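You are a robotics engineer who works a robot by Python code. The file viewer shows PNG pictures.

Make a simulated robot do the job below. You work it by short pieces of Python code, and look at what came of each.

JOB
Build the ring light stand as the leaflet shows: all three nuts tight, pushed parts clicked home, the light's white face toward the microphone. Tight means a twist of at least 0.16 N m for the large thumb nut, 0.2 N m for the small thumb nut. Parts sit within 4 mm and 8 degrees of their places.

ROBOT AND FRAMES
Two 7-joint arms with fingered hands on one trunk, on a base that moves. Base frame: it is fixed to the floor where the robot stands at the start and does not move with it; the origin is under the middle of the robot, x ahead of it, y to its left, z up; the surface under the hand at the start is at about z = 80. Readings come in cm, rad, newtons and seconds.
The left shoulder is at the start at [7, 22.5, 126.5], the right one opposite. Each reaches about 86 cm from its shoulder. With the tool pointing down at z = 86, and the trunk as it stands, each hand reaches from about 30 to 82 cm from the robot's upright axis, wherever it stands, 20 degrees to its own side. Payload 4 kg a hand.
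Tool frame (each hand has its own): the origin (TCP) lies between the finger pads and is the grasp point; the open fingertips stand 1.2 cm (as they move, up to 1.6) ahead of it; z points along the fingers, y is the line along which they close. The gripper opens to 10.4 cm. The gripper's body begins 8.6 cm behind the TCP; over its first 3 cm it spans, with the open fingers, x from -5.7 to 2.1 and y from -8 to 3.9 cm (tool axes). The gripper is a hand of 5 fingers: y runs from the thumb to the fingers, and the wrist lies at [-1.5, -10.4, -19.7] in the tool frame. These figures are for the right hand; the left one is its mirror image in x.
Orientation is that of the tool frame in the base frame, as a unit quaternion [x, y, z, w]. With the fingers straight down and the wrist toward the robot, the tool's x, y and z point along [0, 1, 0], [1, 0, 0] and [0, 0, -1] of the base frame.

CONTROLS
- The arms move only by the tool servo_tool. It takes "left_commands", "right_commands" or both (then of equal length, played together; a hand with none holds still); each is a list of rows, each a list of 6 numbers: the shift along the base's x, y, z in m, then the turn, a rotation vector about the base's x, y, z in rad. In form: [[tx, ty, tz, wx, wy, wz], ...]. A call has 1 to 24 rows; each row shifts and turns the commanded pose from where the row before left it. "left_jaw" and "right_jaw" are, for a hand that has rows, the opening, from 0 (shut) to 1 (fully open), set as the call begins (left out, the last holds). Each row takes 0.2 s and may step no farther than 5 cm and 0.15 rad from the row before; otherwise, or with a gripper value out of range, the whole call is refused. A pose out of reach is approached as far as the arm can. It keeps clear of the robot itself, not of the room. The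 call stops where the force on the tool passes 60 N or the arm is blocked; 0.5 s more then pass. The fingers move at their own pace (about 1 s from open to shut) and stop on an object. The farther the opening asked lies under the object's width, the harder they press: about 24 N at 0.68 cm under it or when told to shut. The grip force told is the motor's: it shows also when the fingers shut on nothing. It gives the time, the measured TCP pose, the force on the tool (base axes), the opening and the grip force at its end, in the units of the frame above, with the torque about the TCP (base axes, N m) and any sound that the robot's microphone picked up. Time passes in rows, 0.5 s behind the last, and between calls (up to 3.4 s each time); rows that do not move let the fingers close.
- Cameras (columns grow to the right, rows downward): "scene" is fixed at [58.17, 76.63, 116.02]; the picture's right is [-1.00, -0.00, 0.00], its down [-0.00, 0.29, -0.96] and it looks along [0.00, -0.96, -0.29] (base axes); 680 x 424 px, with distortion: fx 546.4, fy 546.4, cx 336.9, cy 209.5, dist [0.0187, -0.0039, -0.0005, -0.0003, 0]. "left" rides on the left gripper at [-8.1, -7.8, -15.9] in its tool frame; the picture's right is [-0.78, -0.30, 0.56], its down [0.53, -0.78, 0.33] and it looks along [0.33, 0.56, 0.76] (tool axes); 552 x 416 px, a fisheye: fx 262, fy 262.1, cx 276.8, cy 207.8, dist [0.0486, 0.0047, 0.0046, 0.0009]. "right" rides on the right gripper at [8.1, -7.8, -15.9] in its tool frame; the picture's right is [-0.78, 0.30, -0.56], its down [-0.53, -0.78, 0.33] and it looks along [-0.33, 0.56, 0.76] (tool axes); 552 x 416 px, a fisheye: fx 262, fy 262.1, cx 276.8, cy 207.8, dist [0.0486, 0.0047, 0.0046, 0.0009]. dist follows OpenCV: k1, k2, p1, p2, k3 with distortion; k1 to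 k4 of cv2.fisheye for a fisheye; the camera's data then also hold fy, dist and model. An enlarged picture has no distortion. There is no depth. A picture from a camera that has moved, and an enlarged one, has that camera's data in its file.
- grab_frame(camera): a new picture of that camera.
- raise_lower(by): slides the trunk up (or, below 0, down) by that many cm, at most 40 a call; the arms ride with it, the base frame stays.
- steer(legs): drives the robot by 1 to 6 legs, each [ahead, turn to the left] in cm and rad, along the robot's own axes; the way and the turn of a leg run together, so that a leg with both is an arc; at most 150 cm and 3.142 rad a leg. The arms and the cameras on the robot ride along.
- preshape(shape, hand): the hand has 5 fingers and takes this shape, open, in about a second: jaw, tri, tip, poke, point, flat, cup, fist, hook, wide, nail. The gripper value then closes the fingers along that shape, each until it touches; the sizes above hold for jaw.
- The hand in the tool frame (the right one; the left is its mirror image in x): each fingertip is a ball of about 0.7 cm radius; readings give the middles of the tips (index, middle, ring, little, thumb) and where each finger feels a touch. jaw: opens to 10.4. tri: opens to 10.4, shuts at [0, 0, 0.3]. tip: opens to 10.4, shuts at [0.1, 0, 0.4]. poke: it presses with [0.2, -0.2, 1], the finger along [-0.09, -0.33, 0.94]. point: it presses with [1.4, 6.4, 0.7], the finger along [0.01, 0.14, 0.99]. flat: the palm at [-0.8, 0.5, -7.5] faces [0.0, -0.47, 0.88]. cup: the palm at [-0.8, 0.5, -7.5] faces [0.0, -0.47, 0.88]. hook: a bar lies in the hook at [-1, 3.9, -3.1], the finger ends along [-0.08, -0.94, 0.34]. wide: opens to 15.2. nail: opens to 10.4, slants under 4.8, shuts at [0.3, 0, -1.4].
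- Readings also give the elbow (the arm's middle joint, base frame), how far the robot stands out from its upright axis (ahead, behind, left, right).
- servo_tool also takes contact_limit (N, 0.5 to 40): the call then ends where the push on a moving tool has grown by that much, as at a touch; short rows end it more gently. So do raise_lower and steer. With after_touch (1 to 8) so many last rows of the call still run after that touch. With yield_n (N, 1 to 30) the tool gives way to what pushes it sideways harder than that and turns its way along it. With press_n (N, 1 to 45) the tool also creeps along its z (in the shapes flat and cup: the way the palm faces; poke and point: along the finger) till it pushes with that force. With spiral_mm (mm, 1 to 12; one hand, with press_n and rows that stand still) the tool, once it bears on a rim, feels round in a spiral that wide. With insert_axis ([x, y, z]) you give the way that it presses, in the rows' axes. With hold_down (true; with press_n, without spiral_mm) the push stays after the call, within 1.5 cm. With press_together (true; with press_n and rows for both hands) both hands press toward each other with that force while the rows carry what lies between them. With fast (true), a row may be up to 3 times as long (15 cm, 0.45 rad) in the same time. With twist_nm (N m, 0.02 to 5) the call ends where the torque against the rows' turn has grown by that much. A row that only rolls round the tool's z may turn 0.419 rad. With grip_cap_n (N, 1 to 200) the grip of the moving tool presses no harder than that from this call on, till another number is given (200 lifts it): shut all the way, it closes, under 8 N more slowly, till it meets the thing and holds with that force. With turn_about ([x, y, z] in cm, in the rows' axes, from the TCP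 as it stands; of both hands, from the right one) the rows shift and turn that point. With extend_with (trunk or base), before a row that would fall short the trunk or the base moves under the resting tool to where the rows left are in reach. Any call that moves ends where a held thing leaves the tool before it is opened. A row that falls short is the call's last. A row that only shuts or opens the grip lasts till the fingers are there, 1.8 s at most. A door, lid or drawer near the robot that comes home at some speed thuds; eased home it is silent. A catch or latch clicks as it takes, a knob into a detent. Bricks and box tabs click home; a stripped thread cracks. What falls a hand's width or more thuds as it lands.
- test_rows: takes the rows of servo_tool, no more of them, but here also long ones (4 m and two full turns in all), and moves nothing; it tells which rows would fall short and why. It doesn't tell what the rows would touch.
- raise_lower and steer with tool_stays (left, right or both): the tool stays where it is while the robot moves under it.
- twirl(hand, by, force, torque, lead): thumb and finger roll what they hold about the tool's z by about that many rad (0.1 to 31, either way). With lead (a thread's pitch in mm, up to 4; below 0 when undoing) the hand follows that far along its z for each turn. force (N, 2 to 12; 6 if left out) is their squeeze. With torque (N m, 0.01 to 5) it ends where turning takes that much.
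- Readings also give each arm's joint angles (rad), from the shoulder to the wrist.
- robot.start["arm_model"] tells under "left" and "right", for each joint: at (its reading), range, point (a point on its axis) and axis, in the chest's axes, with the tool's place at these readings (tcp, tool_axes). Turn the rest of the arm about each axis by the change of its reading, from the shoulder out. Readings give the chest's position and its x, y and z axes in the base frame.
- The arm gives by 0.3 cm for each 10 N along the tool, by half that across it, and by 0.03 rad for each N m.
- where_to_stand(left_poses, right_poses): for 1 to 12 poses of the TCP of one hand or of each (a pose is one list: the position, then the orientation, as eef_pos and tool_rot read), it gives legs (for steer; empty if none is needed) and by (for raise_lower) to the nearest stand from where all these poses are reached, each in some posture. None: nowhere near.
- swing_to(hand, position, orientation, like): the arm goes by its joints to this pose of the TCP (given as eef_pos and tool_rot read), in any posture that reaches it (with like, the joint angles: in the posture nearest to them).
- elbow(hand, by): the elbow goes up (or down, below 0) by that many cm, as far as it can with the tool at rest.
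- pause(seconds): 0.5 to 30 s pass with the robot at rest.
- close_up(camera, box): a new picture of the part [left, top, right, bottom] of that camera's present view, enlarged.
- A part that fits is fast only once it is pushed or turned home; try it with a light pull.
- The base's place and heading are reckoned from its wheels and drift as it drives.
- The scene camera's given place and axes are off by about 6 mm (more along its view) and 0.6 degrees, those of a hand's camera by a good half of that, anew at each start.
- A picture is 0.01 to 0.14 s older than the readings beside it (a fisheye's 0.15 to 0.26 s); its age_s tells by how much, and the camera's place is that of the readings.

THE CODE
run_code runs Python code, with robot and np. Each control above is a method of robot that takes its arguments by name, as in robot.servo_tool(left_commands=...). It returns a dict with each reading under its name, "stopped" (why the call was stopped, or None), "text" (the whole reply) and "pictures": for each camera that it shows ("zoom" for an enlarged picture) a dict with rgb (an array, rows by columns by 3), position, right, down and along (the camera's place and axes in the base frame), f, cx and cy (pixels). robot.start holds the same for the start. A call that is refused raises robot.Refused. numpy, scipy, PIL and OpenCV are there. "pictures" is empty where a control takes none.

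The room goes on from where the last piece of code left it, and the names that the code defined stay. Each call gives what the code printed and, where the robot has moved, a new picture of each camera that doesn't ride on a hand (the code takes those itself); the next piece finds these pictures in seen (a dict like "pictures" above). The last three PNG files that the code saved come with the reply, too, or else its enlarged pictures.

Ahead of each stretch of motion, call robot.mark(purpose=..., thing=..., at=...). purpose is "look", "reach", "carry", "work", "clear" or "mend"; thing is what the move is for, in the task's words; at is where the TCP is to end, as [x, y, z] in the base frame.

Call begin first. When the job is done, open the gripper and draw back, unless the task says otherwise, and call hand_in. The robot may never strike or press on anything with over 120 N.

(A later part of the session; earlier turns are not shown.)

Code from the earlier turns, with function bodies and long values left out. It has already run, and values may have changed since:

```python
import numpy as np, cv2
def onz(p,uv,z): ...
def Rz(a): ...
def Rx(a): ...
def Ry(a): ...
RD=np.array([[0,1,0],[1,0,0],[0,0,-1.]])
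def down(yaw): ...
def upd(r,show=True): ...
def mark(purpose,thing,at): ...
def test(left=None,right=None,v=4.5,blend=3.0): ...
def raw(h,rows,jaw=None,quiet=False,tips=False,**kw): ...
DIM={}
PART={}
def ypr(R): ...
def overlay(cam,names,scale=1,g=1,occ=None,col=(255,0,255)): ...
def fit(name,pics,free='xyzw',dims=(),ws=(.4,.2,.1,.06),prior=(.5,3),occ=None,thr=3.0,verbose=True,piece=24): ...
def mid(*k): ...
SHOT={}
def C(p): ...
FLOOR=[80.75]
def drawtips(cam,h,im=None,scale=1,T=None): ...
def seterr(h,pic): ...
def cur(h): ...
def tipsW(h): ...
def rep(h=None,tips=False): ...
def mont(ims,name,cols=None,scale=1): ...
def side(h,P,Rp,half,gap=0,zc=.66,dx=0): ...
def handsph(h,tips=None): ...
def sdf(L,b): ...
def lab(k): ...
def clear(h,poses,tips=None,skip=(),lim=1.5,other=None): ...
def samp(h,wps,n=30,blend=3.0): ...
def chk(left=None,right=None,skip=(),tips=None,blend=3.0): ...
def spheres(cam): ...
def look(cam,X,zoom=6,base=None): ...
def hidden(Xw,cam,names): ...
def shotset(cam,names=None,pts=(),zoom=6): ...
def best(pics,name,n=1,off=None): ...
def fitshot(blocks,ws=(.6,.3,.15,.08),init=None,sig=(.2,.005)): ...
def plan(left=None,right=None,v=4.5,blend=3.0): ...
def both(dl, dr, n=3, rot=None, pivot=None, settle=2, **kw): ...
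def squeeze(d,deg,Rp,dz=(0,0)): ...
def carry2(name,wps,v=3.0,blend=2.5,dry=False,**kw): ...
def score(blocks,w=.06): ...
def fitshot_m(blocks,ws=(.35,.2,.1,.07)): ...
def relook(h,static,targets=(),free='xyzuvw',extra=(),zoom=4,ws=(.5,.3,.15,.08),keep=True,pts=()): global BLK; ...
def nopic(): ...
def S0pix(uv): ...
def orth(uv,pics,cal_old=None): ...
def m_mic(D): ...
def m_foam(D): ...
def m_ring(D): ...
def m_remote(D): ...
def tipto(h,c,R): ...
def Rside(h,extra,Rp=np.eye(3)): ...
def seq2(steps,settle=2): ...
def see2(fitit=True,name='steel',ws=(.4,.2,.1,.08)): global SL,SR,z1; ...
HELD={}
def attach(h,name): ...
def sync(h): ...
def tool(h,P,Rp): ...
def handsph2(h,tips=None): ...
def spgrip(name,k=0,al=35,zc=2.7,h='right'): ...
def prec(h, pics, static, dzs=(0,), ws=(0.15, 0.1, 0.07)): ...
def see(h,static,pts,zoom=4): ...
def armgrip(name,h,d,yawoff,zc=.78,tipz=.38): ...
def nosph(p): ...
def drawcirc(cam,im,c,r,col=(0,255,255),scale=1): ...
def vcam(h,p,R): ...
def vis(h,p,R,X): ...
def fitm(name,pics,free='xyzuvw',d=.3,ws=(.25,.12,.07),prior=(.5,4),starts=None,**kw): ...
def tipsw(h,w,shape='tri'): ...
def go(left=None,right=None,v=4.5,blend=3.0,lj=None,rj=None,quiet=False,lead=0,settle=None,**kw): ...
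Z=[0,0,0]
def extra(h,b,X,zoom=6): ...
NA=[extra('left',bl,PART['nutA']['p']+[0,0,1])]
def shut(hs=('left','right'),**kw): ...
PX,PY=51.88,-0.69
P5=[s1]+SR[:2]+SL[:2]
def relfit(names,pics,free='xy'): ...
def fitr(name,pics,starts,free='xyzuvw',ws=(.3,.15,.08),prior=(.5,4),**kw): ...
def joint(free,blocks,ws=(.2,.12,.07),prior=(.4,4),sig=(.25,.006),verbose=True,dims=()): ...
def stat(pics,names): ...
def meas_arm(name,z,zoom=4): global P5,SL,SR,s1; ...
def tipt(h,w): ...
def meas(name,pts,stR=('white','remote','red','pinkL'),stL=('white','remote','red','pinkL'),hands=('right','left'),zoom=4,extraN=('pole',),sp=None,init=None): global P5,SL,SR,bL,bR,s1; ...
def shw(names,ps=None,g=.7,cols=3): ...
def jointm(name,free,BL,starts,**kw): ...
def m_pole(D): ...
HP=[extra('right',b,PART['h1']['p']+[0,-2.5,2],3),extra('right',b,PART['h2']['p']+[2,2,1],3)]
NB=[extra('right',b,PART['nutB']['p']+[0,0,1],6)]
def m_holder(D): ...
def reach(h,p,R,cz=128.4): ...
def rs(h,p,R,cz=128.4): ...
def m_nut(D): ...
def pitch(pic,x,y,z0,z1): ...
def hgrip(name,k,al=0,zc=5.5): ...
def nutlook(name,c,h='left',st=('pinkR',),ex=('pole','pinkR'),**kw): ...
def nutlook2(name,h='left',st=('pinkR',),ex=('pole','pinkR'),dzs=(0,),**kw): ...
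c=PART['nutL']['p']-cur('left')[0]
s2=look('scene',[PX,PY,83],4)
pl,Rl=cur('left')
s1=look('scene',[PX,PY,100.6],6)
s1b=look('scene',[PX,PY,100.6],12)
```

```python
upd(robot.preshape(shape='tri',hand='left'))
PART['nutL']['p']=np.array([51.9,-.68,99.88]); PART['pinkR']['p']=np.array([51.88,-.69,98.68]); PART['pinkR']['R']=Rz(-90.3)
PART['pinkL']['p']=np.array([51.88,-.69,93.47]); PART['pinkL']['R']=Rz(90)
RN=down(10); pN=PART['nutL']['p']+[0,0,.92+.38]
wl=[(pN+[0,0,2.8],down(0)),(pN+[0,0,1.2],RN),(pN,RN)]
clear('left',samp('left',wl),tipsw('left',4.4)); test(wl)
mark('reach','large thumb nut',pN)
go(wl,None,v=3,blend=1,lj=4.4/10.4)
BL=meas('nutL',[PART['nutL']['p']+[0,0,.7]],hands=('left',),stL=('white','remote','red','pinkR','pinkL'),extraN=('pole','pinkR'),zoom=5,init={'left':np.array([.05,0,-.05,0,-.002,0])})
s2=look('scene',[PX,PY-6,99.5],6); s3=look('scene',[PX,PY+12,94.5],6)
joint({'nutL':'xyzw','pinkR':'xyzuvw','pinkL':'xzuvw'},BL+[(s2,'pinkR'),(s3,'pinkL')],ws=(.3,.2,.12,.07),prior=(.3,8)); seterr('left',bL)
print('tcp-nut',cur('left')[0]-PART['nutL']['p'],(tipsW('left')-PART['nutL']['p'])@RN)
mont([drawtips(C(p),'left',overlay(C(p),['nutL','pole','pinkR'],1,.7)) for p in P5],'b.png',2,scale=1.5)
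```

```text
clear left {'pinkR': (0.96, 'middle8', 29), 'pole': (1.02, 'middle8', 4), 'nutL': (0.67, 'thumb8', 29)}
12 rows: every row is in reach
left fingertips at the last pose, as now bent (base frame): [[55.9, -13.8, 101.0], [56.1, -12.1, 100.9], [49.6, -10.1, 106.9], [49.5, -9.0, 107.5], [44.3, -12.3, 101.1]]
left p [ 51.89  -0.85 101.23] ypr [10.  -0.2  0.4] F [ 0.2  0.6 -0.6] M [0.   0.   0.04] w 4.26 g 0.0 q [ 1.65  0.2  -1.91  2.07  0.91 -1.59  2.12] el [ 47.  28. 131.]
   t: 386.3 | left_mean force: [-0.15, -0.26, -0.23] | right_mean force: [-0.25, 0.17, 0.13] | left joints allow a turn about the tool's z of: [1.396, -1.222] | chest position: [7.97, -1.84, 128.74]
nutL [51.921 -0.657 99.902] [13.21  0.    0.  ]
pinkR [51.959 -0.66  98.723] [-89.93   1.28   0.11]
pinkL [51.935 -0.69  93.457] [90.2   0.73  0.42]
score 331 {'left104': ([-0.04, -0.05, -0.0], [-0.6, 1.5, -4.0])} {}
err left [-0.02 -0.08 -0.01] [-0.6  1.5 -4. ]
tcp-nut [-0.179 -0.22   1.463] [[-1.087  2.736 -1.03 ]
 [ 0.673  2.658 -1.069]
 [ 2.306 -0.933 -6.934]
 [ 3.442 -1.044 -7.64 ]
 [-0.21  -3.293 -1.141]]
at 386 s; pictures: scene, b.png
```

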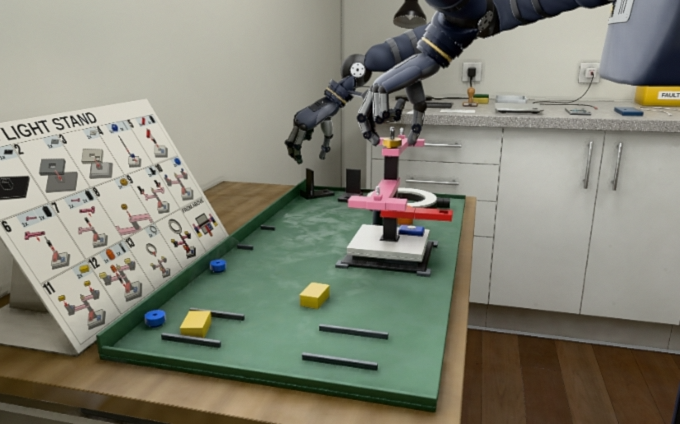

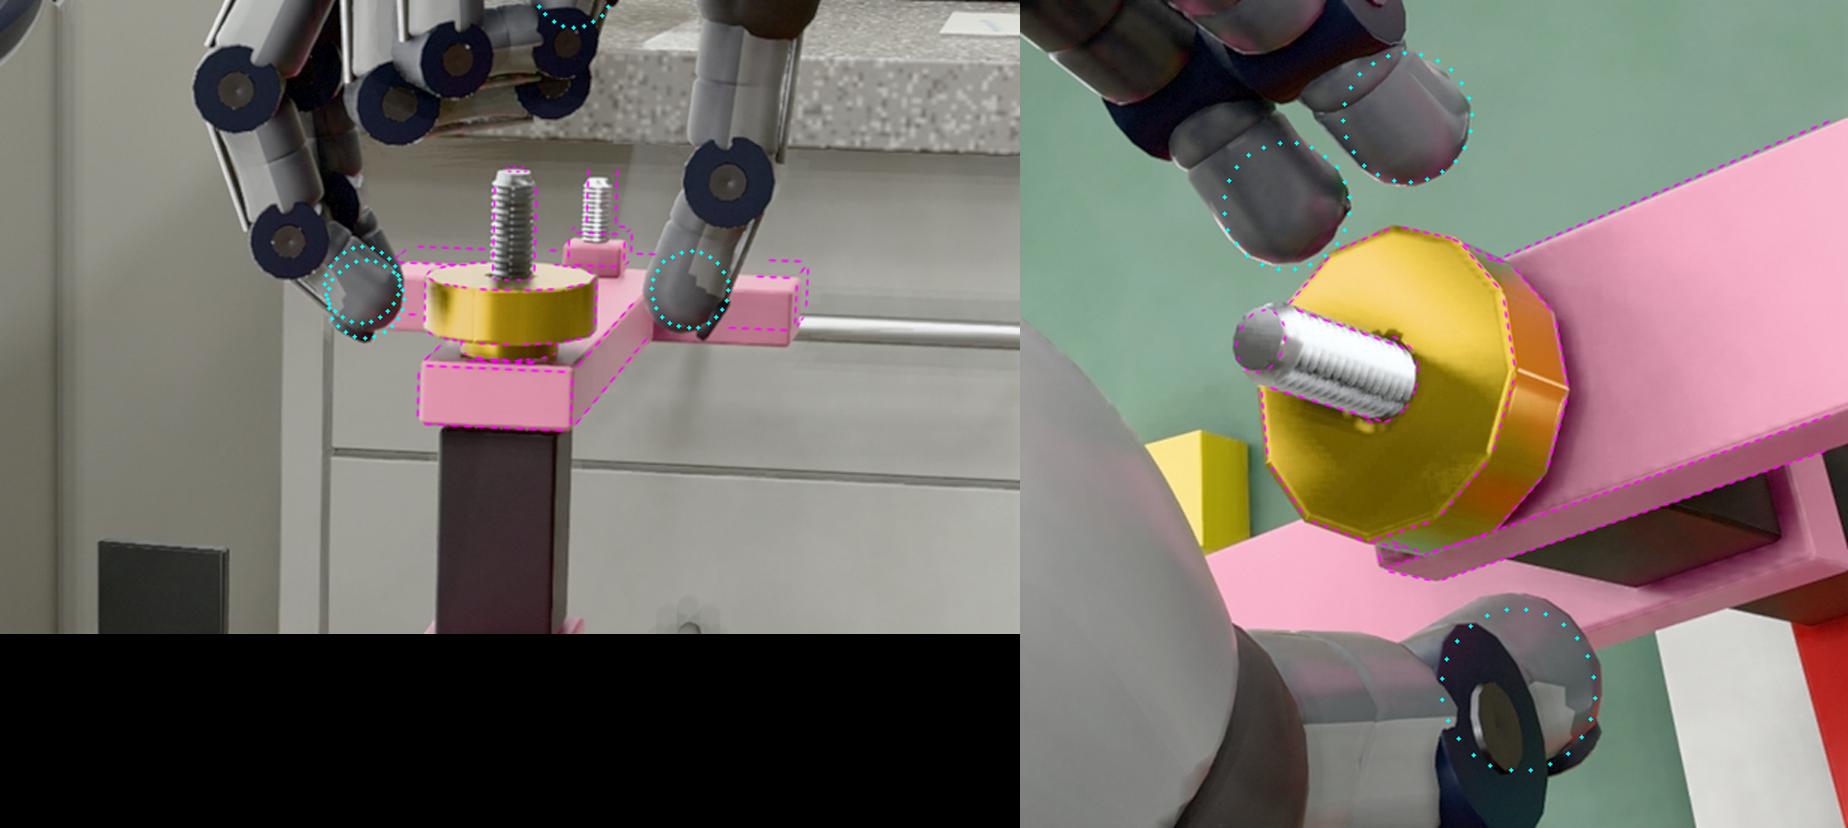

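```python
raw('left',[[.09,.13,-.06],[.09,.12,-.06],Z],quiet=True)
shut(['left'],grip_cap_n=15)
mark('work','large thumb nut',cur('left')[0])
def wrist(h,a,step=.08,c=None,**kw):
    n=int(np.ceil(abs(a)/step)); rows=[[0,0,0,0,0,-a/n]]*n+[Z,Z]
    if c is not None: kw['turn_about']=c
    return raw(h,rows,tips=True,**kw)
```

```text
left p [ 51.79  -0.48 101.16] ypr [ 9.7 -0.3  0.1] F [-1.4  0.1  0.3] M [ 0.02 -0.01 -0.02] w 2.4 g 10.7 q [ 1.65  0.21 -1.91  2.07  0.91 -1.58  2.12] el [ 47.  28. 131.]
  tips [[-0.95, 1.81, 0.36], [0.84, 1.8, 0.4], [2.46, -0.68, -5.69], [3.6, -0.8, -6.29], [0.05, -2.1, 0.28]]
   t: 388.4 | left_mean force: [-0.14, 0.0, 0.26] | left_touch: [[-0.72, 1.26, 0.4], [0.62, 1.34, 0.32], -, -, [-0.17, -1.59, 0.25]] | right_mean force: [-0.01, 0.03, -0.13] | left joints allow a turn about the tool's z of: [1.396, -1.222] | chest position: [7.92, -1.83, 128.74]
at 388 s; pictures: scene
```

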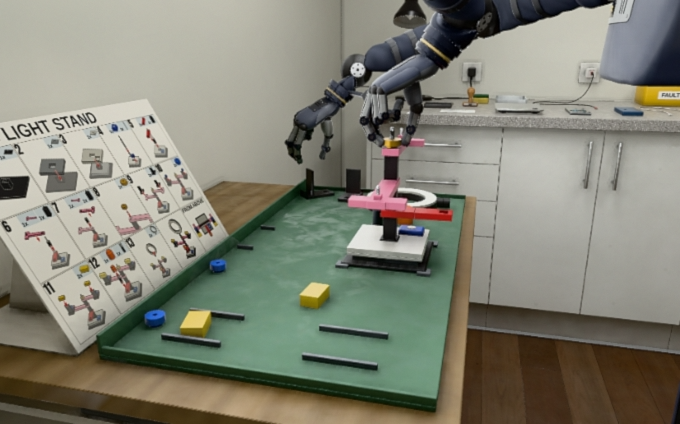

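```python
wrist('left',1.2,step=.08,twist_nm=.25,contact_limit=6)
s1=look('scene',[PX,PY,100.6],6); l1=look('left',[PX,PY,100.6],5)
mont([s1,l1],'b.png',2,scale=1.4)
```

```text
left p [ 52.09  -0.39 101.01] ypr [-10.2  -0.6   0.5] F [-2.   2.2  0. ] M [ 0.03 -0.    0.23] w 2.29 g 14.7 q [ 1.68  0.32 -1.97  2.14  0.79 -1.33  1.84] el [ 47.  31. 132.]
  tips [[-0.95, 1.81, 0.36], [0.91, 1.56, 0.29], [2.44, -0.43, -6.62], [3.7, -0.48, -6.99], [-0.14, -1.97, 0.23]]
   t: 390.4 | left_touch: [[-0.94, 1.45, 0.44], [0.51, 1.22, 0.28], -, -, [-0.18, -1.47, 0.25]] | left joints allow a turn about the tool's z of: [1.047, -1.571] | chest position: [7.83, -1.83, 129.17] | stopped in row 6 (left hand): the torque grew by the amount asked; the commanded pose is now the measured one
at 390 s; pictures: scene, b.png
```

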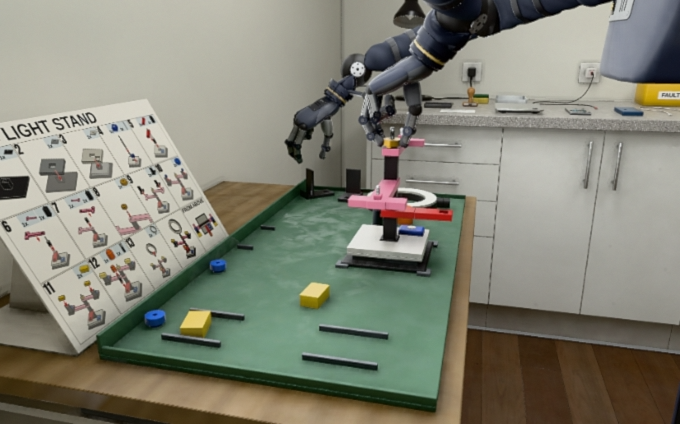

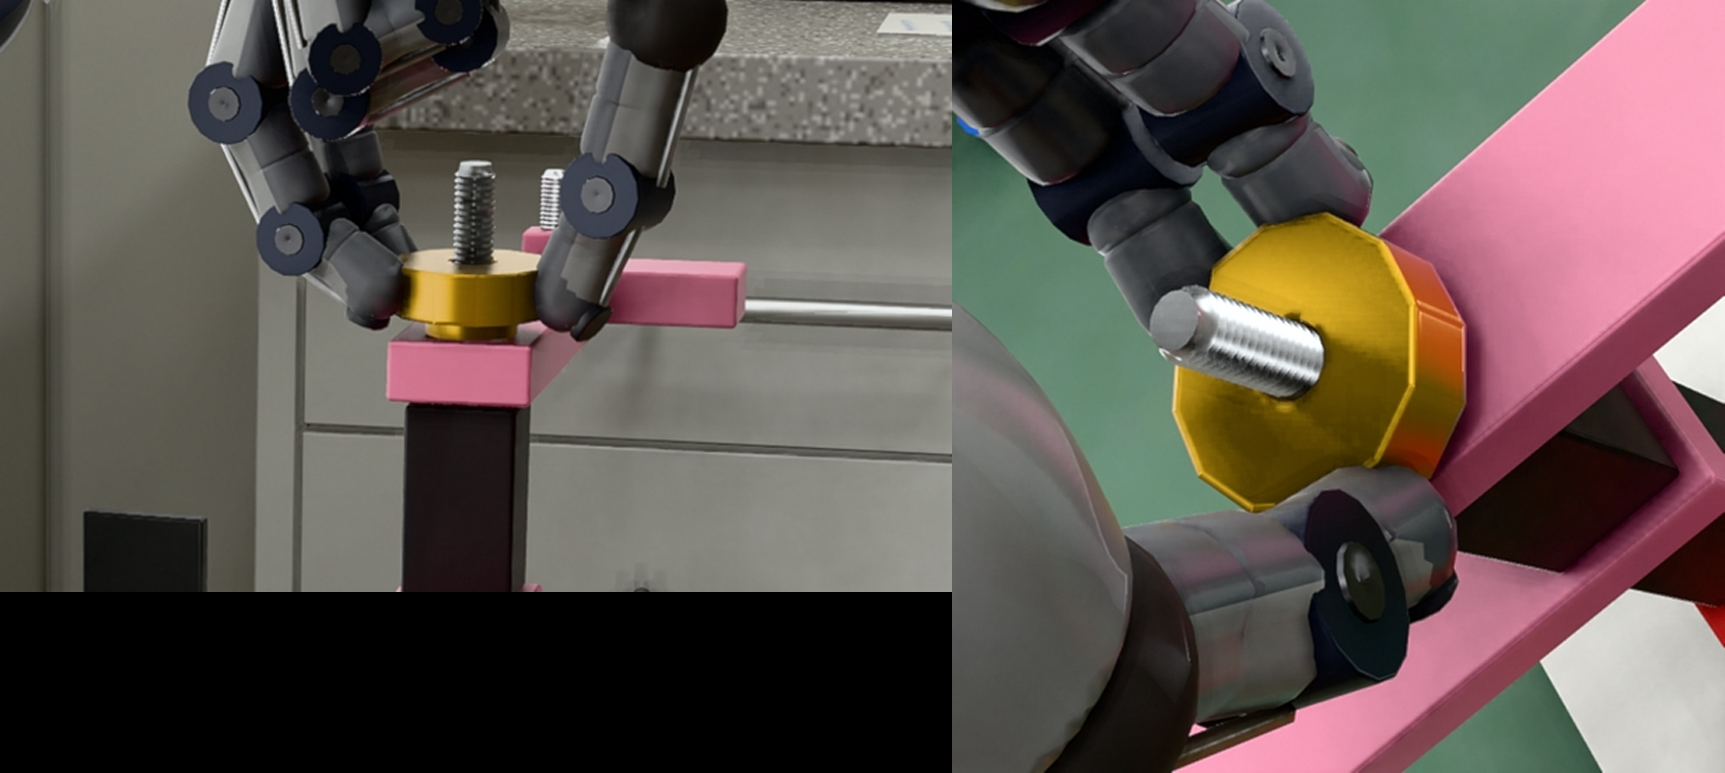

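```python
upd(robot.pause(seconds=.5)); rep('left')
s2=look('scene',[PX,PY-6,99.5],6); s3=look('scene',[PX,PY+12,94.5],6); s4=look('scene',[PX-4,PY,89],6); s5=look('scene',[PX,PY,95],6)
bL,SL=shotset('left',['white','remote','red'],pts=[[PX,PY-3,99.5],[PX,PY-11,99.5],[PX,PY+3,94]],zoom=3); SHOT[bL['shot']]=np.zeros(6)
PART['pinkR']['R']=Rz(-90)@Ry(2.3)
BL=[(s2,'pinkR'),(s2,'pole'),(s3,'pinkL'),(s5,'pinkL'),(s4,'red'),(SL[0],'pinkR'),(SL[1],'pinkR'),(SL[0],'pole'),(SL[2],'pinkL')]+stat(SL,['white','remote','red'])
joint({'pinkR':'xyzuvw','pinkL':'xzuvw','red':'xzv'},BL,ws=(.3,.2,.12,.07),prior=(.3,4))
mont([overlay(C(p),['pole','pinkR','pinkL','red'],1,.7) for p in [s2,s3,s5,SL[0],SL[1],SL[2]]],'b.png',3)
```

```text
left p [ 52.09  -0.39 101.01] ypr [-10.2  -0.6   0.5] F [-1.3  3.8  0.3] M [-0.   -0.03  0.3 ] w 2.28 g 14.9 q [ 1.68  0.32 -1.97  2.14  0.79 -1.33  1.84] el [ 47.  31. 132.]
   t: 390.9 | left_mean force: [-1.0, 2.86, 0.05] | left_touch: [[-0.93, 1.4, 0.42], [0.62, 1.12, 0.32], -, -, [-0.11, -1.5, 0.31]] | right_mean force: [0.06, -0.34, -0.53] | chest position: [7.84, -1.81, 129.17]
pinkR [51.953 -0.593 98.708] [-89.55   2.72  -0.18]
pinkL [51.837 -0.69  93.714] [89.67  1.44  0.03]
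red [51.897 -0.7   88.196] [179.7   -0.39   0.  ]
score 421 {'left105': ([0.04, 0.07, -0.07], [-3.7, 1.1, -2.8])} {}
at 391 s; pictures: scene, b.png
```

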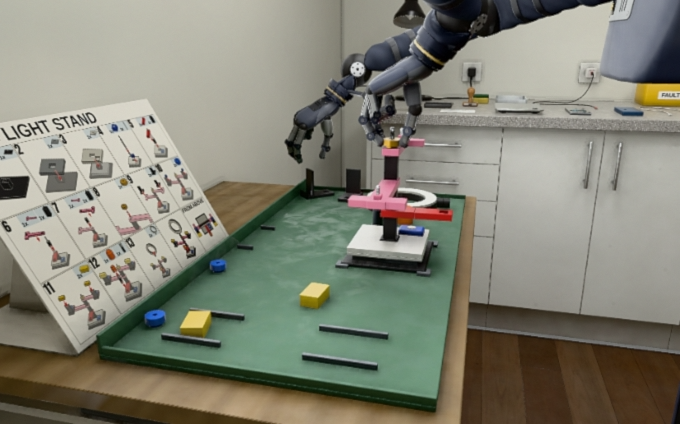

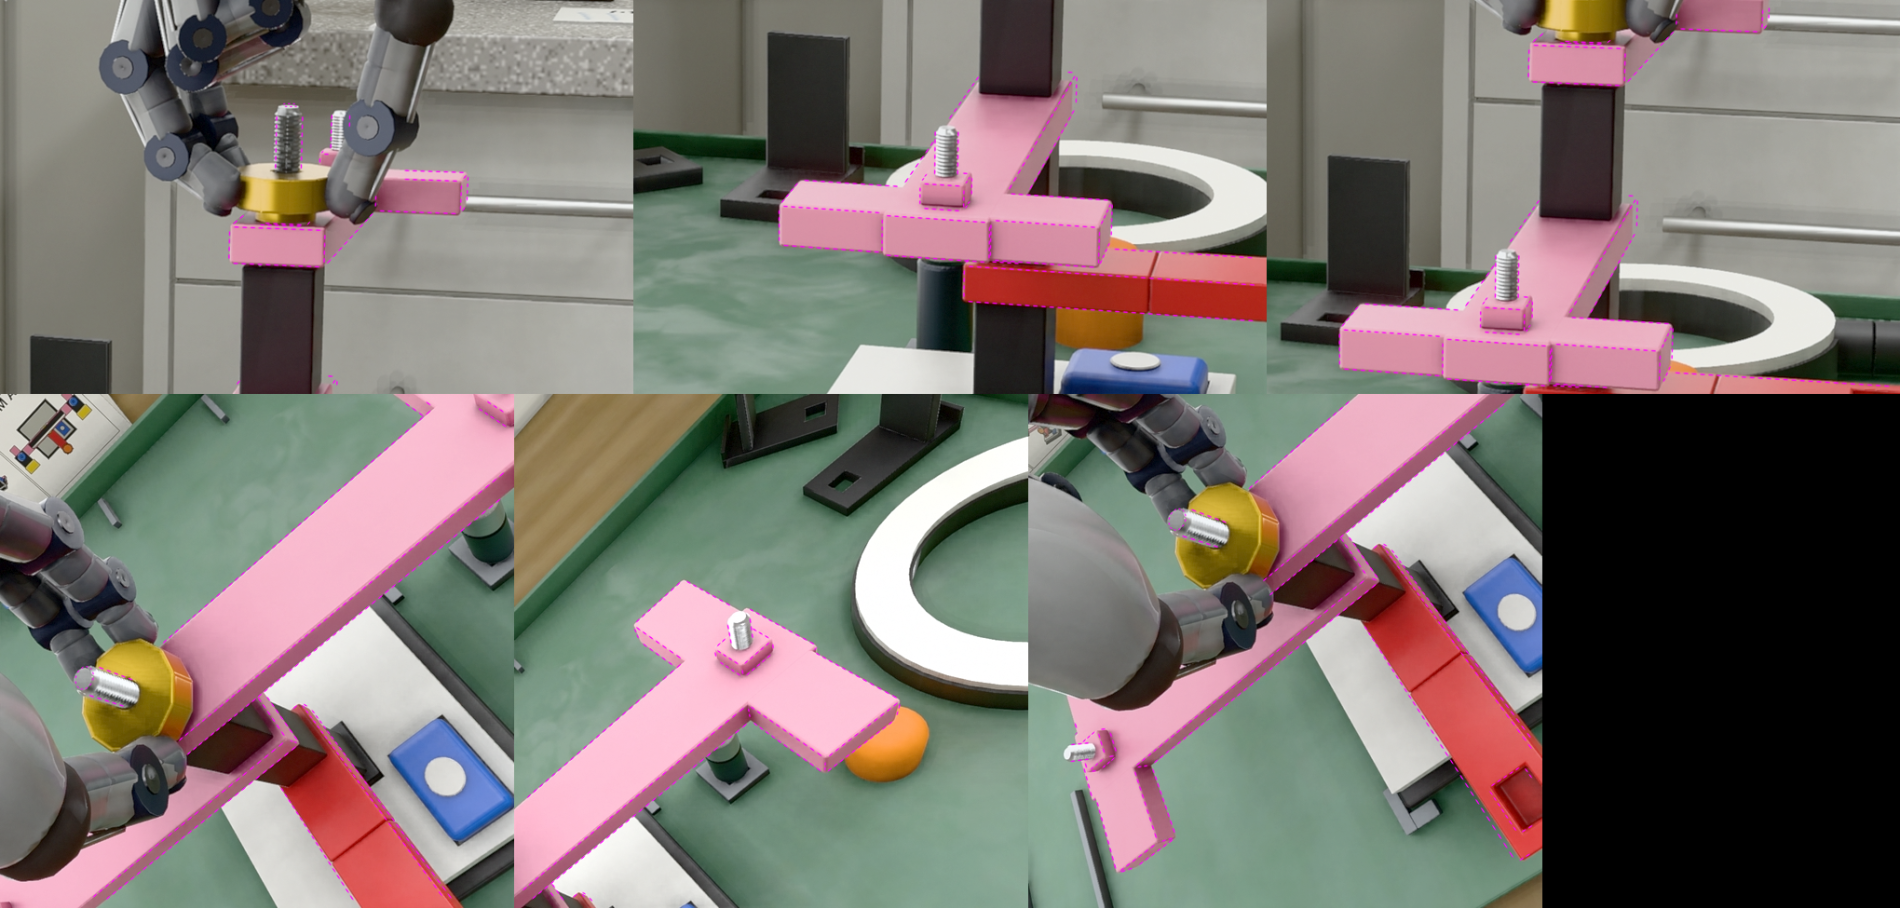

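```python
seterr('left',bL)
PART['pinkL']['p']=np.array([51.9,-.69,93.46]); PART['pinkL']['R']=Rz(90)@Ry(.4)
sA=look('scene',[78.4,31,82],6); sB=look('scene',[78.4,12.4,82],6); lB=extra('left',bL,[78.4,12.4,82],6)
for p in (sA,sB): p['occ']=list(PART)
DIM['nutS'].update(r=1.3,z0=.4,t=1.5,h=.33,rc=.7)
PA=NA+[sA]; PB=NB+[sB,lB]
fitr('nutA',PA,[([x,y,FLOOR[0]],Rz(a)) for x in (78.2,78.5) for y in (31.1,) for a in (0,15)],free='xyw',ws=(.35,.2,.1),prior=(.5,12),piece=12)
fit('nutA',PA,'xyw',dims=('r','z0','t','h'),ws=(.15,.1,.06),prior=(.4,10),piece=12)
fitr('nutB',PB,[([x,y,FLOOR[0]],Rz(a)) for x in (78.2,78.5) for y in (12.5,) for a in (0,15)],free='xyw',ws=(.35,.2,.1),prior=(.5,12),piece=12)
mont([overlay(C(p),['nutA','nutB','y1'],1,.7) for p in PA+PB],'b.png',3)
```

```text
err left [ 0.05 -0.01 -0.1 ] [-3.7  1.1 -2.8]
[26, 24, 11, 11] nutA [77.957 31.216 80.831] ypr [3.61 0.   0.  ] {} n [46, 30, 57] med [1.07, 0.95, 2.02] sd [0.009 0.008 0.088]
nutA [78.007 31.192 80.831] ypr [7.28 0.   0.  ] {'r': 1.316, 'z0': 0.398, 't': 1.395, 'h': 0.333} n [48, 39, 55] med [0.13, 0.38, 0.15] sd [0.008 0.006 0.036 0.005 0.008 0.005 0.01 ]
[29, 29, 6, 6] nutB [78.011 12.811 80.831] ypr [-1.47  0.    0.  ] {} n [40, 48, 0] med [0.31, 0.48, None] sd [0.009 0.012 0.091]
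at 391 s; pictures: b.png
```

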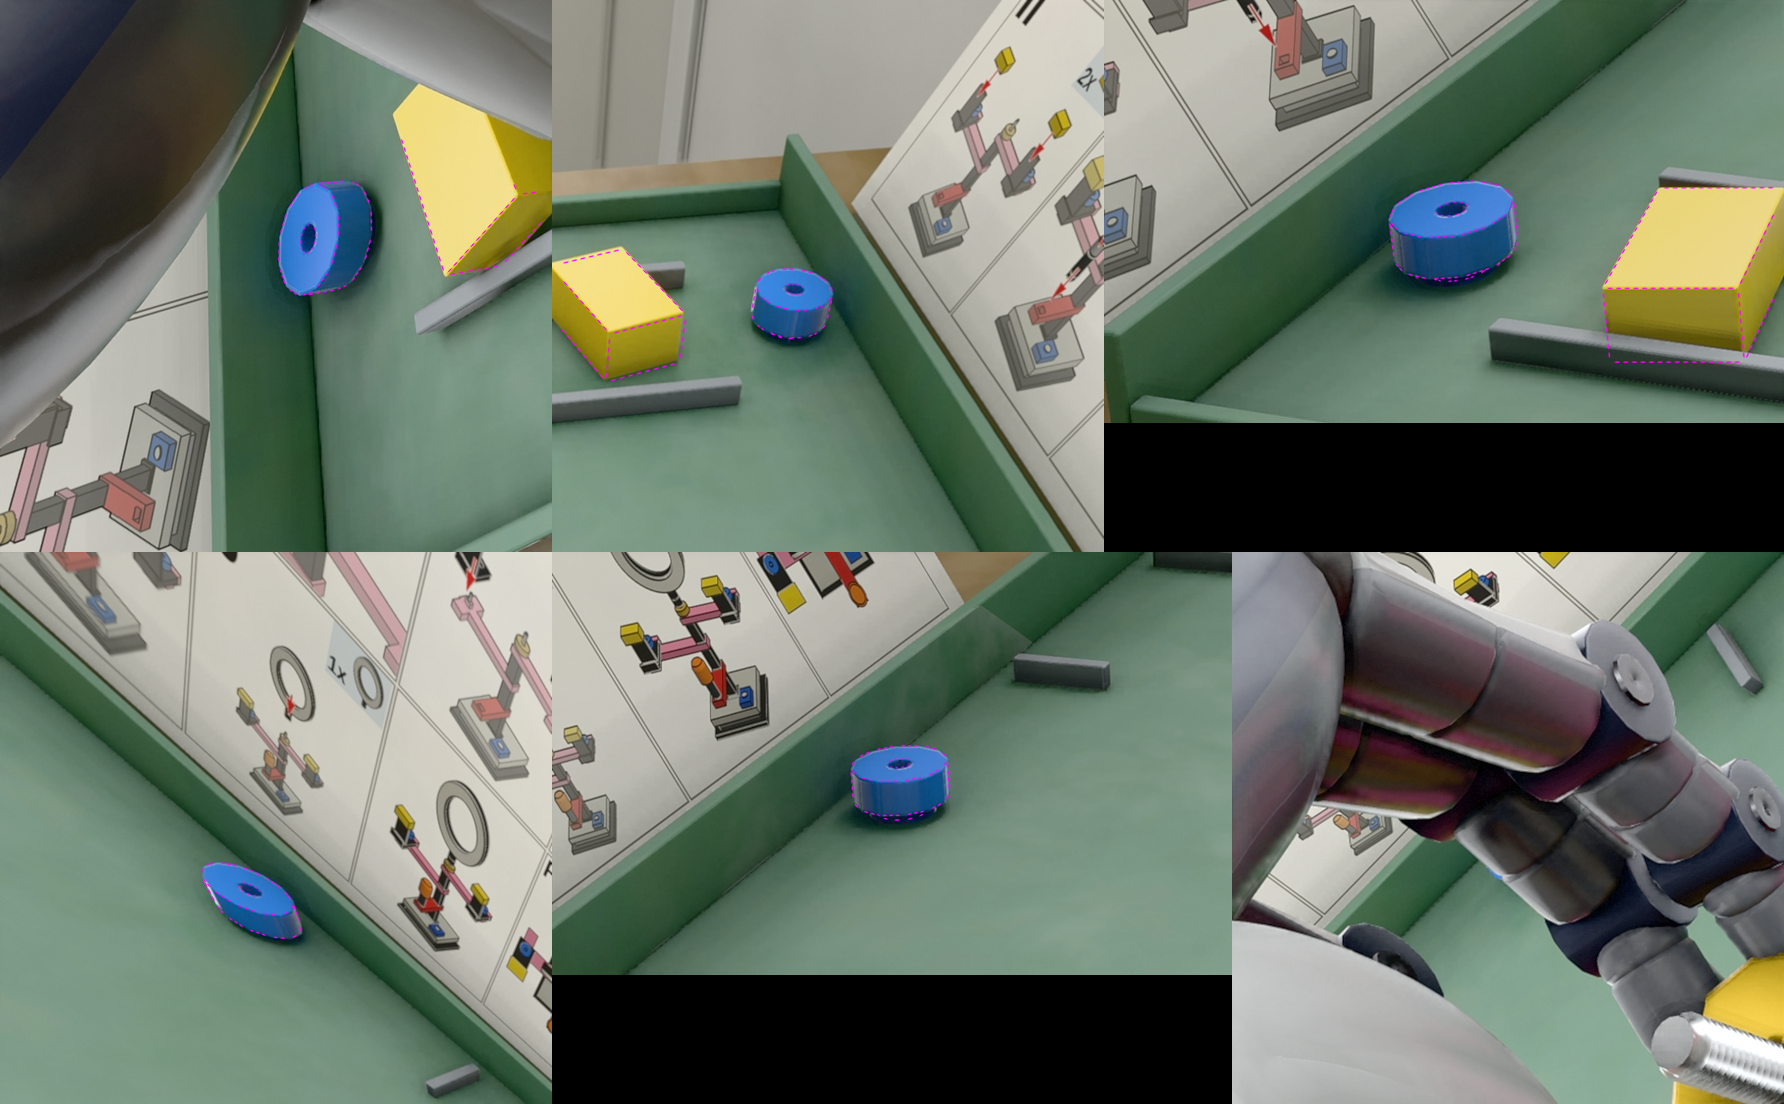

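```python
print(onz(C(sA),[[1144-1104,393],[1540-1104,106]],FLOOR[0]), onz(C(sB),[[640-552,965-552],[1000-552,665-552]],FLOOR[0]))
print(onz(C(NA[1]),[[1060-552-70,490],[780-552,211]],FLOOR[0]))
for nm in ['nutA','nutB']:
    pn=PART[nm]['p']+[0,0,1.28]
    for h in ['left']+(['right'] if nm=='nutB' else []):
        for yaw in (-90,-70,-55,55,70,90):
            print(nm,h,yaw,[rs(h,pn,down(yaw),cz) for cz in (128.5,120,112)],end=' ')
            Hk=dict(HELD); HELD.clear(); clear(h,[(pn,down(yaw))],tipt(h,3.4),lim=1.2); HELD.update(Hk)
```

```text
[[81.313 37.479 80.831]
 [80.434 23.696 80.831]] [[79.987 23.218 80.831]
 [80.112  1.801 80.831]]
[[81.478 21.598 80.831]
 [80.249 38.878 80.831]]
nutA left -90 [(6.7, 0.09), (4.5, 0.09), (3.17, 0.09)] clear left {'nutA': (0.44, 'index8', 0), 'floor': (0.18, 'index8', 0)}
nutA left -70 [(4.1, 0.09), (1.77, 0.09), (0.37, 0.1)] clear left {'nutA': (0.44, 'thumb8', 0), 'floor': (0.18, 'index8', 0), 'backwall': (0.39, 'index7', 0)}
nutA left -55 [(2.06, 0.09), (0.0, 0.33), (0.0, 0.62)] clear left {'nutA': (0.44, 'thumb8', 0), 'floor': (0.18, 'index8', 0), 'backwall': (-0.26, 'index7', 0), 'rail3': (0.94, 'thumb7', 0)}
nutA left 55 [(0.0, 0.62), (0.0, 0.57), (0.0, 0.4)] clear left {'nutA': (0.44, 'thumb8', 0), 'floor': (0.18, 'index8', 0), 'backwall': (-0.43, 'index7', 0), 'rail4': (0.72, 'thumb7', 0)}
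nutA left 70 [(0.01, 0.26), (0.0, 0.49), (0.0, 0.32)] clear left {'nutA': (0.44, 'thumb8', 0), 'floor': (0.18, 'index8', 0), 'backwall': (0.2, 'index7', 0)}
nutA left 90 [(2.46, 0.09), (0.06, 0.13), (0.0, 0.27)] clear left {'nutA': (0.44, 'thumb8', 0), 'floor': (0.18, 'index8', 0), 'backwall': (1.14, 'index7', 0)}
nutB left -90 [(4.66, 0.09), (2.36, 0.09), (0.98, 0.09)] clear left {'nutB': (0.44, 'index8', 0), 'floor': (0.18, 'index8', 0)}
nutB left -70 [(1.95, 0.09), (0.0, 0.36), (0.0, 0.64)] clear left {'nutB': (0.44, 'thumb8', 0), 'floor': (0.18, 'index8', 0), 'backwall': (0.39, 'index7', 0)}
nutB left -55 [(0.02, 0.18), (0.0, 0.7), (0.0, 0.79)] clear left {'nutB': (0.44, 'thumb8', 0), 'floor': (0.18, 'index8', 0), 'backwall': (-0.27, 'index7', 0)}
nutB left 55 [(0.12, 0.12), (0.0, 0.38), (0.01, 0.3)] clear left {'nutB': (0.44, 'thumb8', 0), 'floor': (0.18, 'index8', 0), 'backwall': (-0.43, 'index7', 0)}
nutB left 70 [(2.1, 0.09), (0.01, 0.24), (0.01, 0.25)] clear left {'nutB': (0.44, 'thumb8', 0), 'floor': (0.18, 'index8', 0), 'backwall': (0.2, 'index7', 0)}
nutB left 90 [(4.81, 0.09), (2.52, 0.09), (1.13, 0.09)] clear left {'nutB': (0.44, 'index8', 0), 'floor': (0.18, 'index8', 0), 'backwall': (1.14, 'index7', 0)}
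nutB right -90 [(14.18, 0.0), (12.35, 0.0), (11.29, 0.0)] clear right {'nutB': (0.44, 'index8', 0), 'floor': (0.18, 'index8', 0), 'backwall': (1.14, 'index7', 0)}
nutB right -70 [(11.73, 0.0), (9.8, 0.0), (8.68, 0.0)] clear right {'nutB': (0.44, 'thumb8', 0), 'floor': (0.18, 'index8', 0), 'backwall': (0.2, 'index7', 0)}
nutB right -55 [(9.74, 0.0), (7.72, 0.0), (6.54, 0.0)] clear right {'nutB': (0.44, 'thumb8', 0), 'floor': (0.18, 'index8', 0), 'backwall': (-0.43, 'index7', 0)}
nutB right 55 [(4.42, 0.07), (1.88, 0.05), (0.37, 0.01)] clear right {'nutB': (0.44, 'thumb8', 0), 'floor': (0.18, 'index8', 0), 'backwall': (-0.27, 'index7', 0)}
nutB right 70 [(5.94, 0.09), (3.49, 0.08), (2.03, 0.07)] clear right {'nutB': (0.44, 'thumb8', 0), 'floor': (0.18, 'index8', 0), 'backwall': (0.39, 'index7', 0)}
nutB right 90 [(8.39, 0.09), (6.08, 0.09), (4.7, 0.09)] clear right {'nutB': (0.44, 'index8', 0), 'floor': (0.18, 'index8', 0)}
at 391 s; pictures: none, as the robot has not moved
```

```python
def ngrip(nm,yaw,al):
    R=Rz(yaw)@Rx(al)@RD; return PART[nm]['p']+[0,0,.9]-R@[0,0,.35],R
Hk=dict(HELD); HELD.clear()
for nm in ['nutA','nutB']:
    for yaw in (-85,-75):
        for al in (12,18,24):
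            p,R=ngrip(nm,yaw,al); print(nm,yaw,al,R[:,2].round(2),rs('left',p,R),end=' '); clear('left',[(p,R)],tipt('left',3.6),lim=1.2)
HELD.update(Hk)
for y,z in ((11.9,96.8),(-13.2,101.6)):
    print(y,[(yaw,rs('left',(51.9,y,z),down(yaw))) for yaw in (-130,-110,-90,-70,-50)],rs('left',(51.9,y,z+2),Rz(-90)@Rx(20)@RD))
```

```text
nutA -85 12 [ 0.21  0.02 -0.98] (3.06, 0.09) clear left {'nutA': (0.54, 'thumb8', 0), 'floor': (0.15, 'index8', 0), 'backwall': (1.16, 'index8', 0)}
nutA -85 18 [ 0.31  0.03 -0.95] (1.69, 0.09) clear left {'nutA': (0.54, 'thumb8', 0), 'floor': (0.15, 'index8', 0), 'backwall': (1.16, 'index8', 0)}
nutA -85 24 [ 0.41  0.04 -0.91] (0.42, 0.1) clear left {'nutA': (0.54, 'thumb8', 0), 'floor': (0.16, 'index8', 0), 'backwall': (1.15, 'index8', 0)}
nutA -75 12 [ 0.2   0.05 -0.98] (1.67, 0.09) clear left {'nutA': (0.54, 'thumb8', 0), 'floor': (0.15, 'index8', 0), 'backwall': (0.74, 'index8', 0)}
nutA -75 18 [ 0.3   0.08 -0.95] (0.24, 0.1) clear left {'nutA': (0.54, 'thumb8', 0), 'floor': (0.15, 'index8', 0), 'backwall': (0.73, 'index8', 0), 'rail3': (1.11, 'thumb7', 0)}
nutA -75 24 [ 0.39  0.11 -0.91] (0.0, 0.49) clear left {'nutA': (0.54, 'thumb8', 0), 'floor': (0.16, 'index8', 0), 'backwall': (0.73, 'index8', 0), 'rail3': (1.0, 'thumb7', 0)}
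nutB -85 12 [ 0.21  0.02 -0.98] (0.88, 0.09) clear left {'nutB': (0.54, 'thumb8', 0), 'floor': (0.15, 'index8', 0), 'backwall': (1.16, 'index8', 0)}
nutB -85 18 [ 0.31  0.03 -0.95] (0.0, 0.38) clear left {'nutB': (0.54, 'thumb8', 0), 'floor': (0.15, 'index8', 0), 'backwall': (1.16, 'index8', 0)}
nutB -85 24 [ 0.41  0.04 -0.91] (0.0, 0.62) clear left {'nutB': (0.54, 'thumb8', 0), 'floor': (0.16, 'index8', 0), 'backwall': (1.15, 'index8', 0)}
nutB -75 12 [ 0.2   0.05 -0.98] (0.0, 0.35) clear left {'nutB': (0.54, 'thumb8', 0), 'floor': (0.15, 'index8', 0), 'backwall': (0.73, 'index8', 0)}
nutB -75 18 [ 0.3   0.08 -0.95] (0.0, 0.61) clear left {'nutB': (0.54, 'thumb8', 0), 'floor': (0.15, 'index8', 0), 'backwall': (0.73, 'index8', 0)}
nutB -75 24 [ 0.39  0.11 -0.91] (0.0, 0.7) clear left {'nutB': (0.54, 'thumb8', 0), 'floor': (0.16, 'index8', 0), 'backwall': (0.72, 'index8', 0)}
11.9 [(-130, (0.0, 0.61)), (-110, (0.0, 0.74)), (-90, (0.0, 0.6)), (-70, (0.0, 0.47)), (-50, (0.0, 0.35))] (0.0, 0.34)
-13.2 [(-130, (0.0, 0.45)), (-110, (0.0, 0.54)), (-90, (0.0, 0.61)), (-70, (0.0, 0.62)), (-50, (0.0, 0.59))] (0.0, 0.62)
at 391 s; pictures: none, as the robot has not moved
```

```python
def hc(n,z=3): return PART[n]['p']+PART[n]['R']@[-3,0,z]
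bR,SR=shotset('right',['ring','mstand','base'],pts=[hc('h2'),hc('h1')],zoom=3); SHOT[bR['shot']]=np.array([-.05,-.3,-.1,0,0,0])
hs=look('scene',[71,-35,84],6); hs['occ']=list(PART)
BH2=[(hs,'h1'),(hs,'h2'),(SR[0],'h2'),(SR[0],'h1'),(SR[1],'h1'),(HP[0],'h1'),(HP[0],'h2')]+stat(SR,['ring'])
k89=SHOT[HP[0]['shot']].copy()
joint({'h1':'xyw','h2':'xyw'},BH2,ws=(.4,.25,.15,.08),dims=[('holder',k) for k in ('x0','x1','w','t','ux','ut','uw','uz','lz','h')],sig=(.3,.005)); seterr('right',bR)
mont([drawtips(C(p),'right',overlay(C(p),['h1','h2','ring'],1,.5)) for p in (SR[0],SR[1],hs,bR)],'b.png',2,scale=1.3)
pH,RH=hgrip('h2',1,-15); print(cur('right')[0]-pH)
```

```text
h1 [ 66.913 -32.187  80.83 ] [84.01  0.    0.  ]
h2 [ 73.38  -36.341  80.83 ] [-137.74    0.      0.  ]
score 228 {'right106': ([-0.01, -0.15, 0.09], [-2.1, 1.7, -2.2]), 'right89': ([-0.09, -0.23, -0.01], [-1.2, 1.1, -0.5])} {'x0': -6.003, 'x1': 1.354, 'w': 3.944, 't': 0.77, 'ux': -4.216, 'ut': 0.54, 'uw': 3.542, 'uz': 6.8, 'lz': 1.588, 'h': 1.314}
err right [-0.04 -0.21  0.07] [-2.1  1.7 -2.2]
[-0.007  0.186  4.277]
at 391 s; pictures: b.png
```

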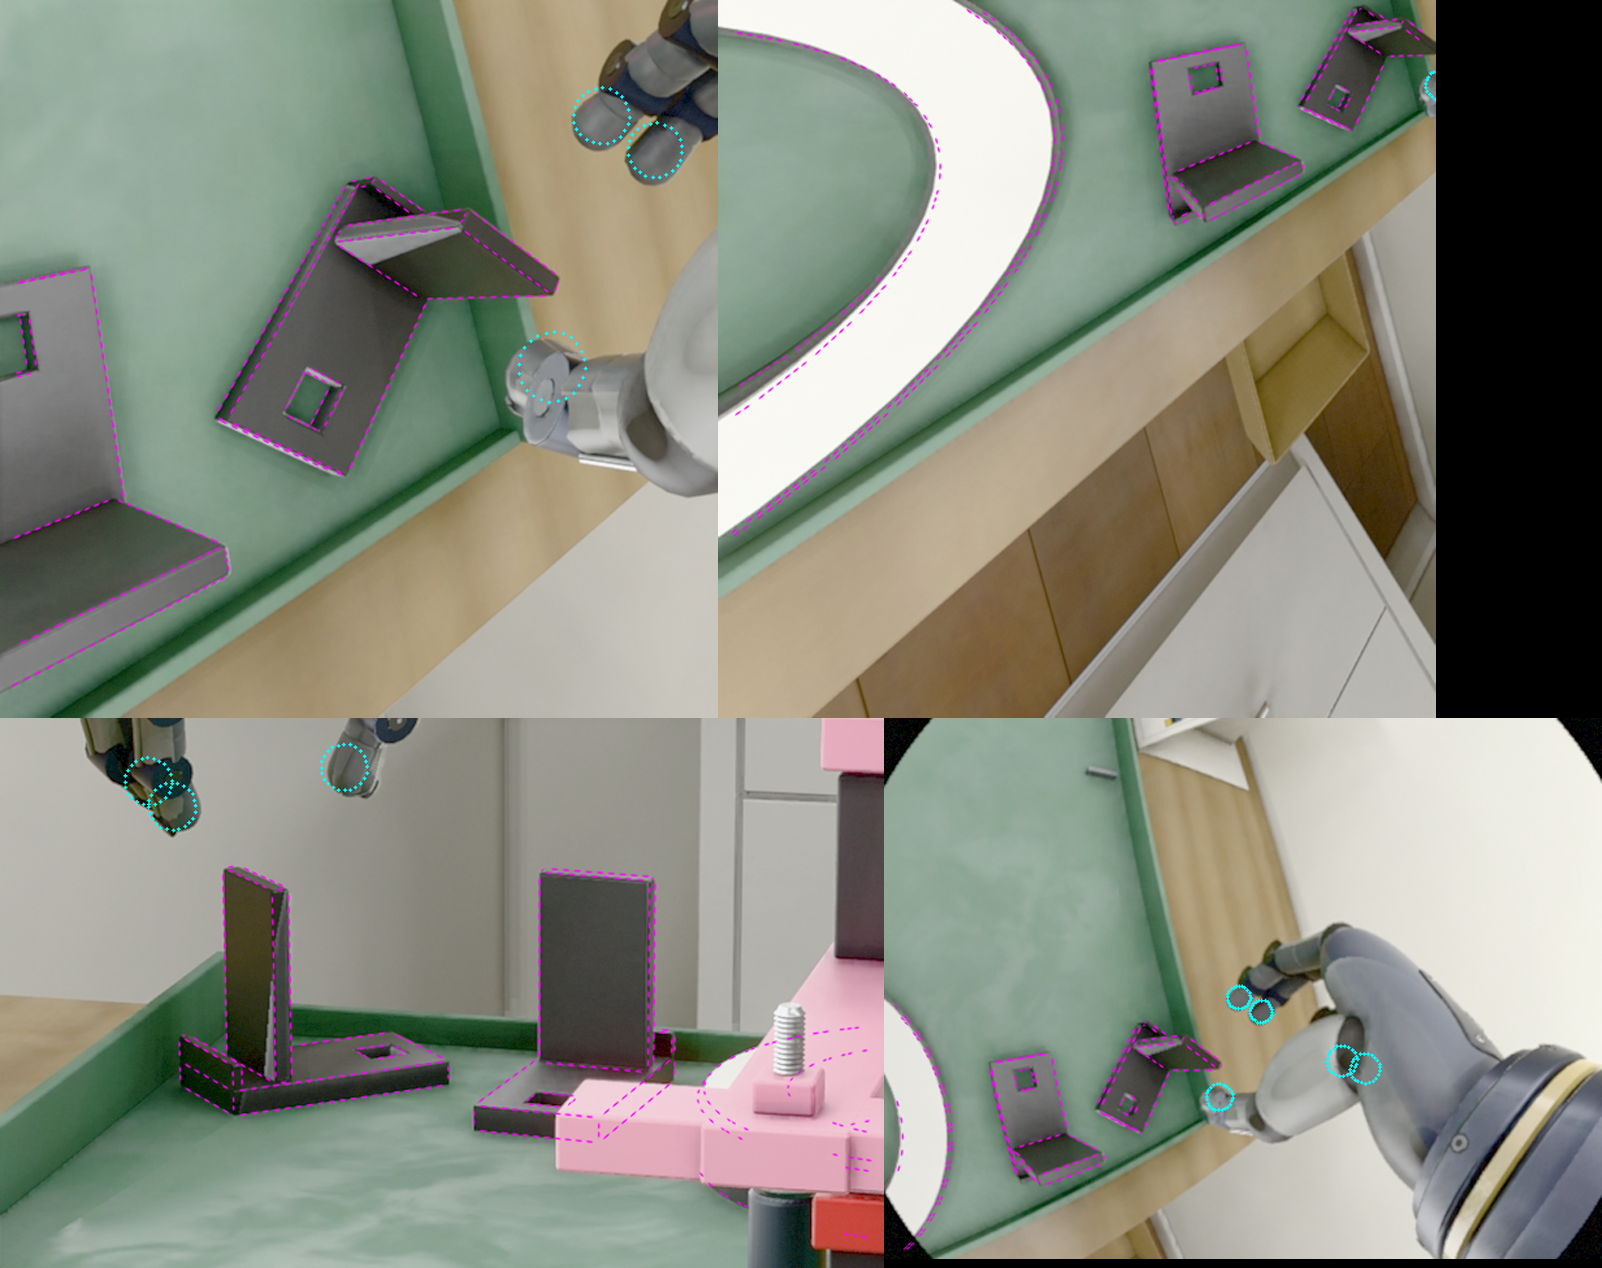

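```python
pl,Rl=cur('left')
pWL=np.array([64,27,101.]); RWL=Rz(-62)@Rx(10)@RD
wl=[(pl+[0,0,3.2],Rl),(pl+[3,8,5],None),(pWL,RWL)]
pH,RH=hgrip('h2',1,-15,zc=5.4)
wr=[(pH+[0,0,2.2],RH),(pH,RH)]
clear('left',samp('left',wl),tipsw('left',4.6)); clear('right',samp('right',wr),tipsw('right',2.2)); test(wl,wr)
mark('reach','holder',pH)
go(wl,wr,lj=4.6/10.4,rj=2.2/10.4,lead=2)
old=SHOT[bR['shot']].copy()
def lookR(names,free,zoom=3,st=('ring',),extraB=()):
    global bR,SR,hs
    old=SHOT[bR['shot']].copy()
    bR,SR=shotset('right',list(st),pts=[hc(n) for n in names],zoom=zoom); SHOT[bR['shot']]=old
    hs=look('scene',hc(names[0]),6); hs['occ']=list(PART)
    BL=[(hs,n) for n in names]+[(p,n) for n in names for p in best(SR,n,1)]+stat(SR,st)+list(extraB)
    joint(free,BL,ws=(.4,.25,.15,.08)); seterr('right',bR)
    mont([drawtips(C(p),'right',overlay(C(p),names,1,.5)) for p in (SR[0],hs)],'b.png',2,scale=1.3)
lookR(['h2','h1'],{})
print((tipsW('right')-PART['h2']['p'])@PART['h2']['R'])
```

```text
clear left {'pinkR': (0.85, 'thumb8', 0), 'pole': (1.46, 'thumb8', 0), 'nutL': (0.62, 'thumb8', 0)}
clear right {'h2': (0.78, 'index8', 21)}
14 rows: every row is in reach
left fingertips at the last pose, as now bent (base frame): [[68.0, 9.5, 100.7], [69.7, 10.2, 101.1], [69.5, 12.2, 108.2], [70.6, 12.5, 108.8], [67.8, 13.4, 100.9]]
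right fingertips at the last pose, as now bent (base frame): [[68.9, -48.0, 85.9], [69.7, -49.4, 86.3], [66.5, -51.3, 92.5], [66.8, -52.1, 93.4], [64.0, -51.6, 86.2]]
left p [ 63.98  27.06 101.02] ypr [-62.3   0.1   9.8] F [-0.9 -0.  -0.4] M [-0.01  0.03  0.  ] w 4.58 g 0.0 q [ 1.73  1.06 -2.04  1.71  1.87 -0.6  -0.7 ] el [ 33.  51. 131.]
right p [ 76.39 -33.58  86.49] ypr [ 42.3   0.  -15. ] F [-0.1 -0.   0. ] M [ 0.03 -0.02  0.  ] w 2.24 g 0.0 q [ 1.17  0.75 -1.64  1.    1.71 -0.45 -0.71] el [ 38. -43. 119.]
   t: 395.5 | left_mean force: [-0.04, -0.15, -0.21] | right_mean force: [-0.07, -0.03, 0.09] | left joints allow a turn about the tool's z of: [2.618, -0.175] | right joints allow a turn about the tool's z of: [0.0, -0.698] | chest position: [7.87, -1.85, 129.2]
score 176 {'right107': ([-0.06, -0.28, -0.02], [-2.3, -0.7, -1.3])} {}
err right [-0.05 -0.33 -0.  ] [-2.3 -0.7 -1.3]
[[-5.756 -0.722  5.016]
 [-5.798  1.015  5.413]
 [-3.268  1.099 11.521]
 [-3.198  1.864 12.483]
 [-2.107  0.121  5.247]]
at 395 s; pictures: scene, b.png
```

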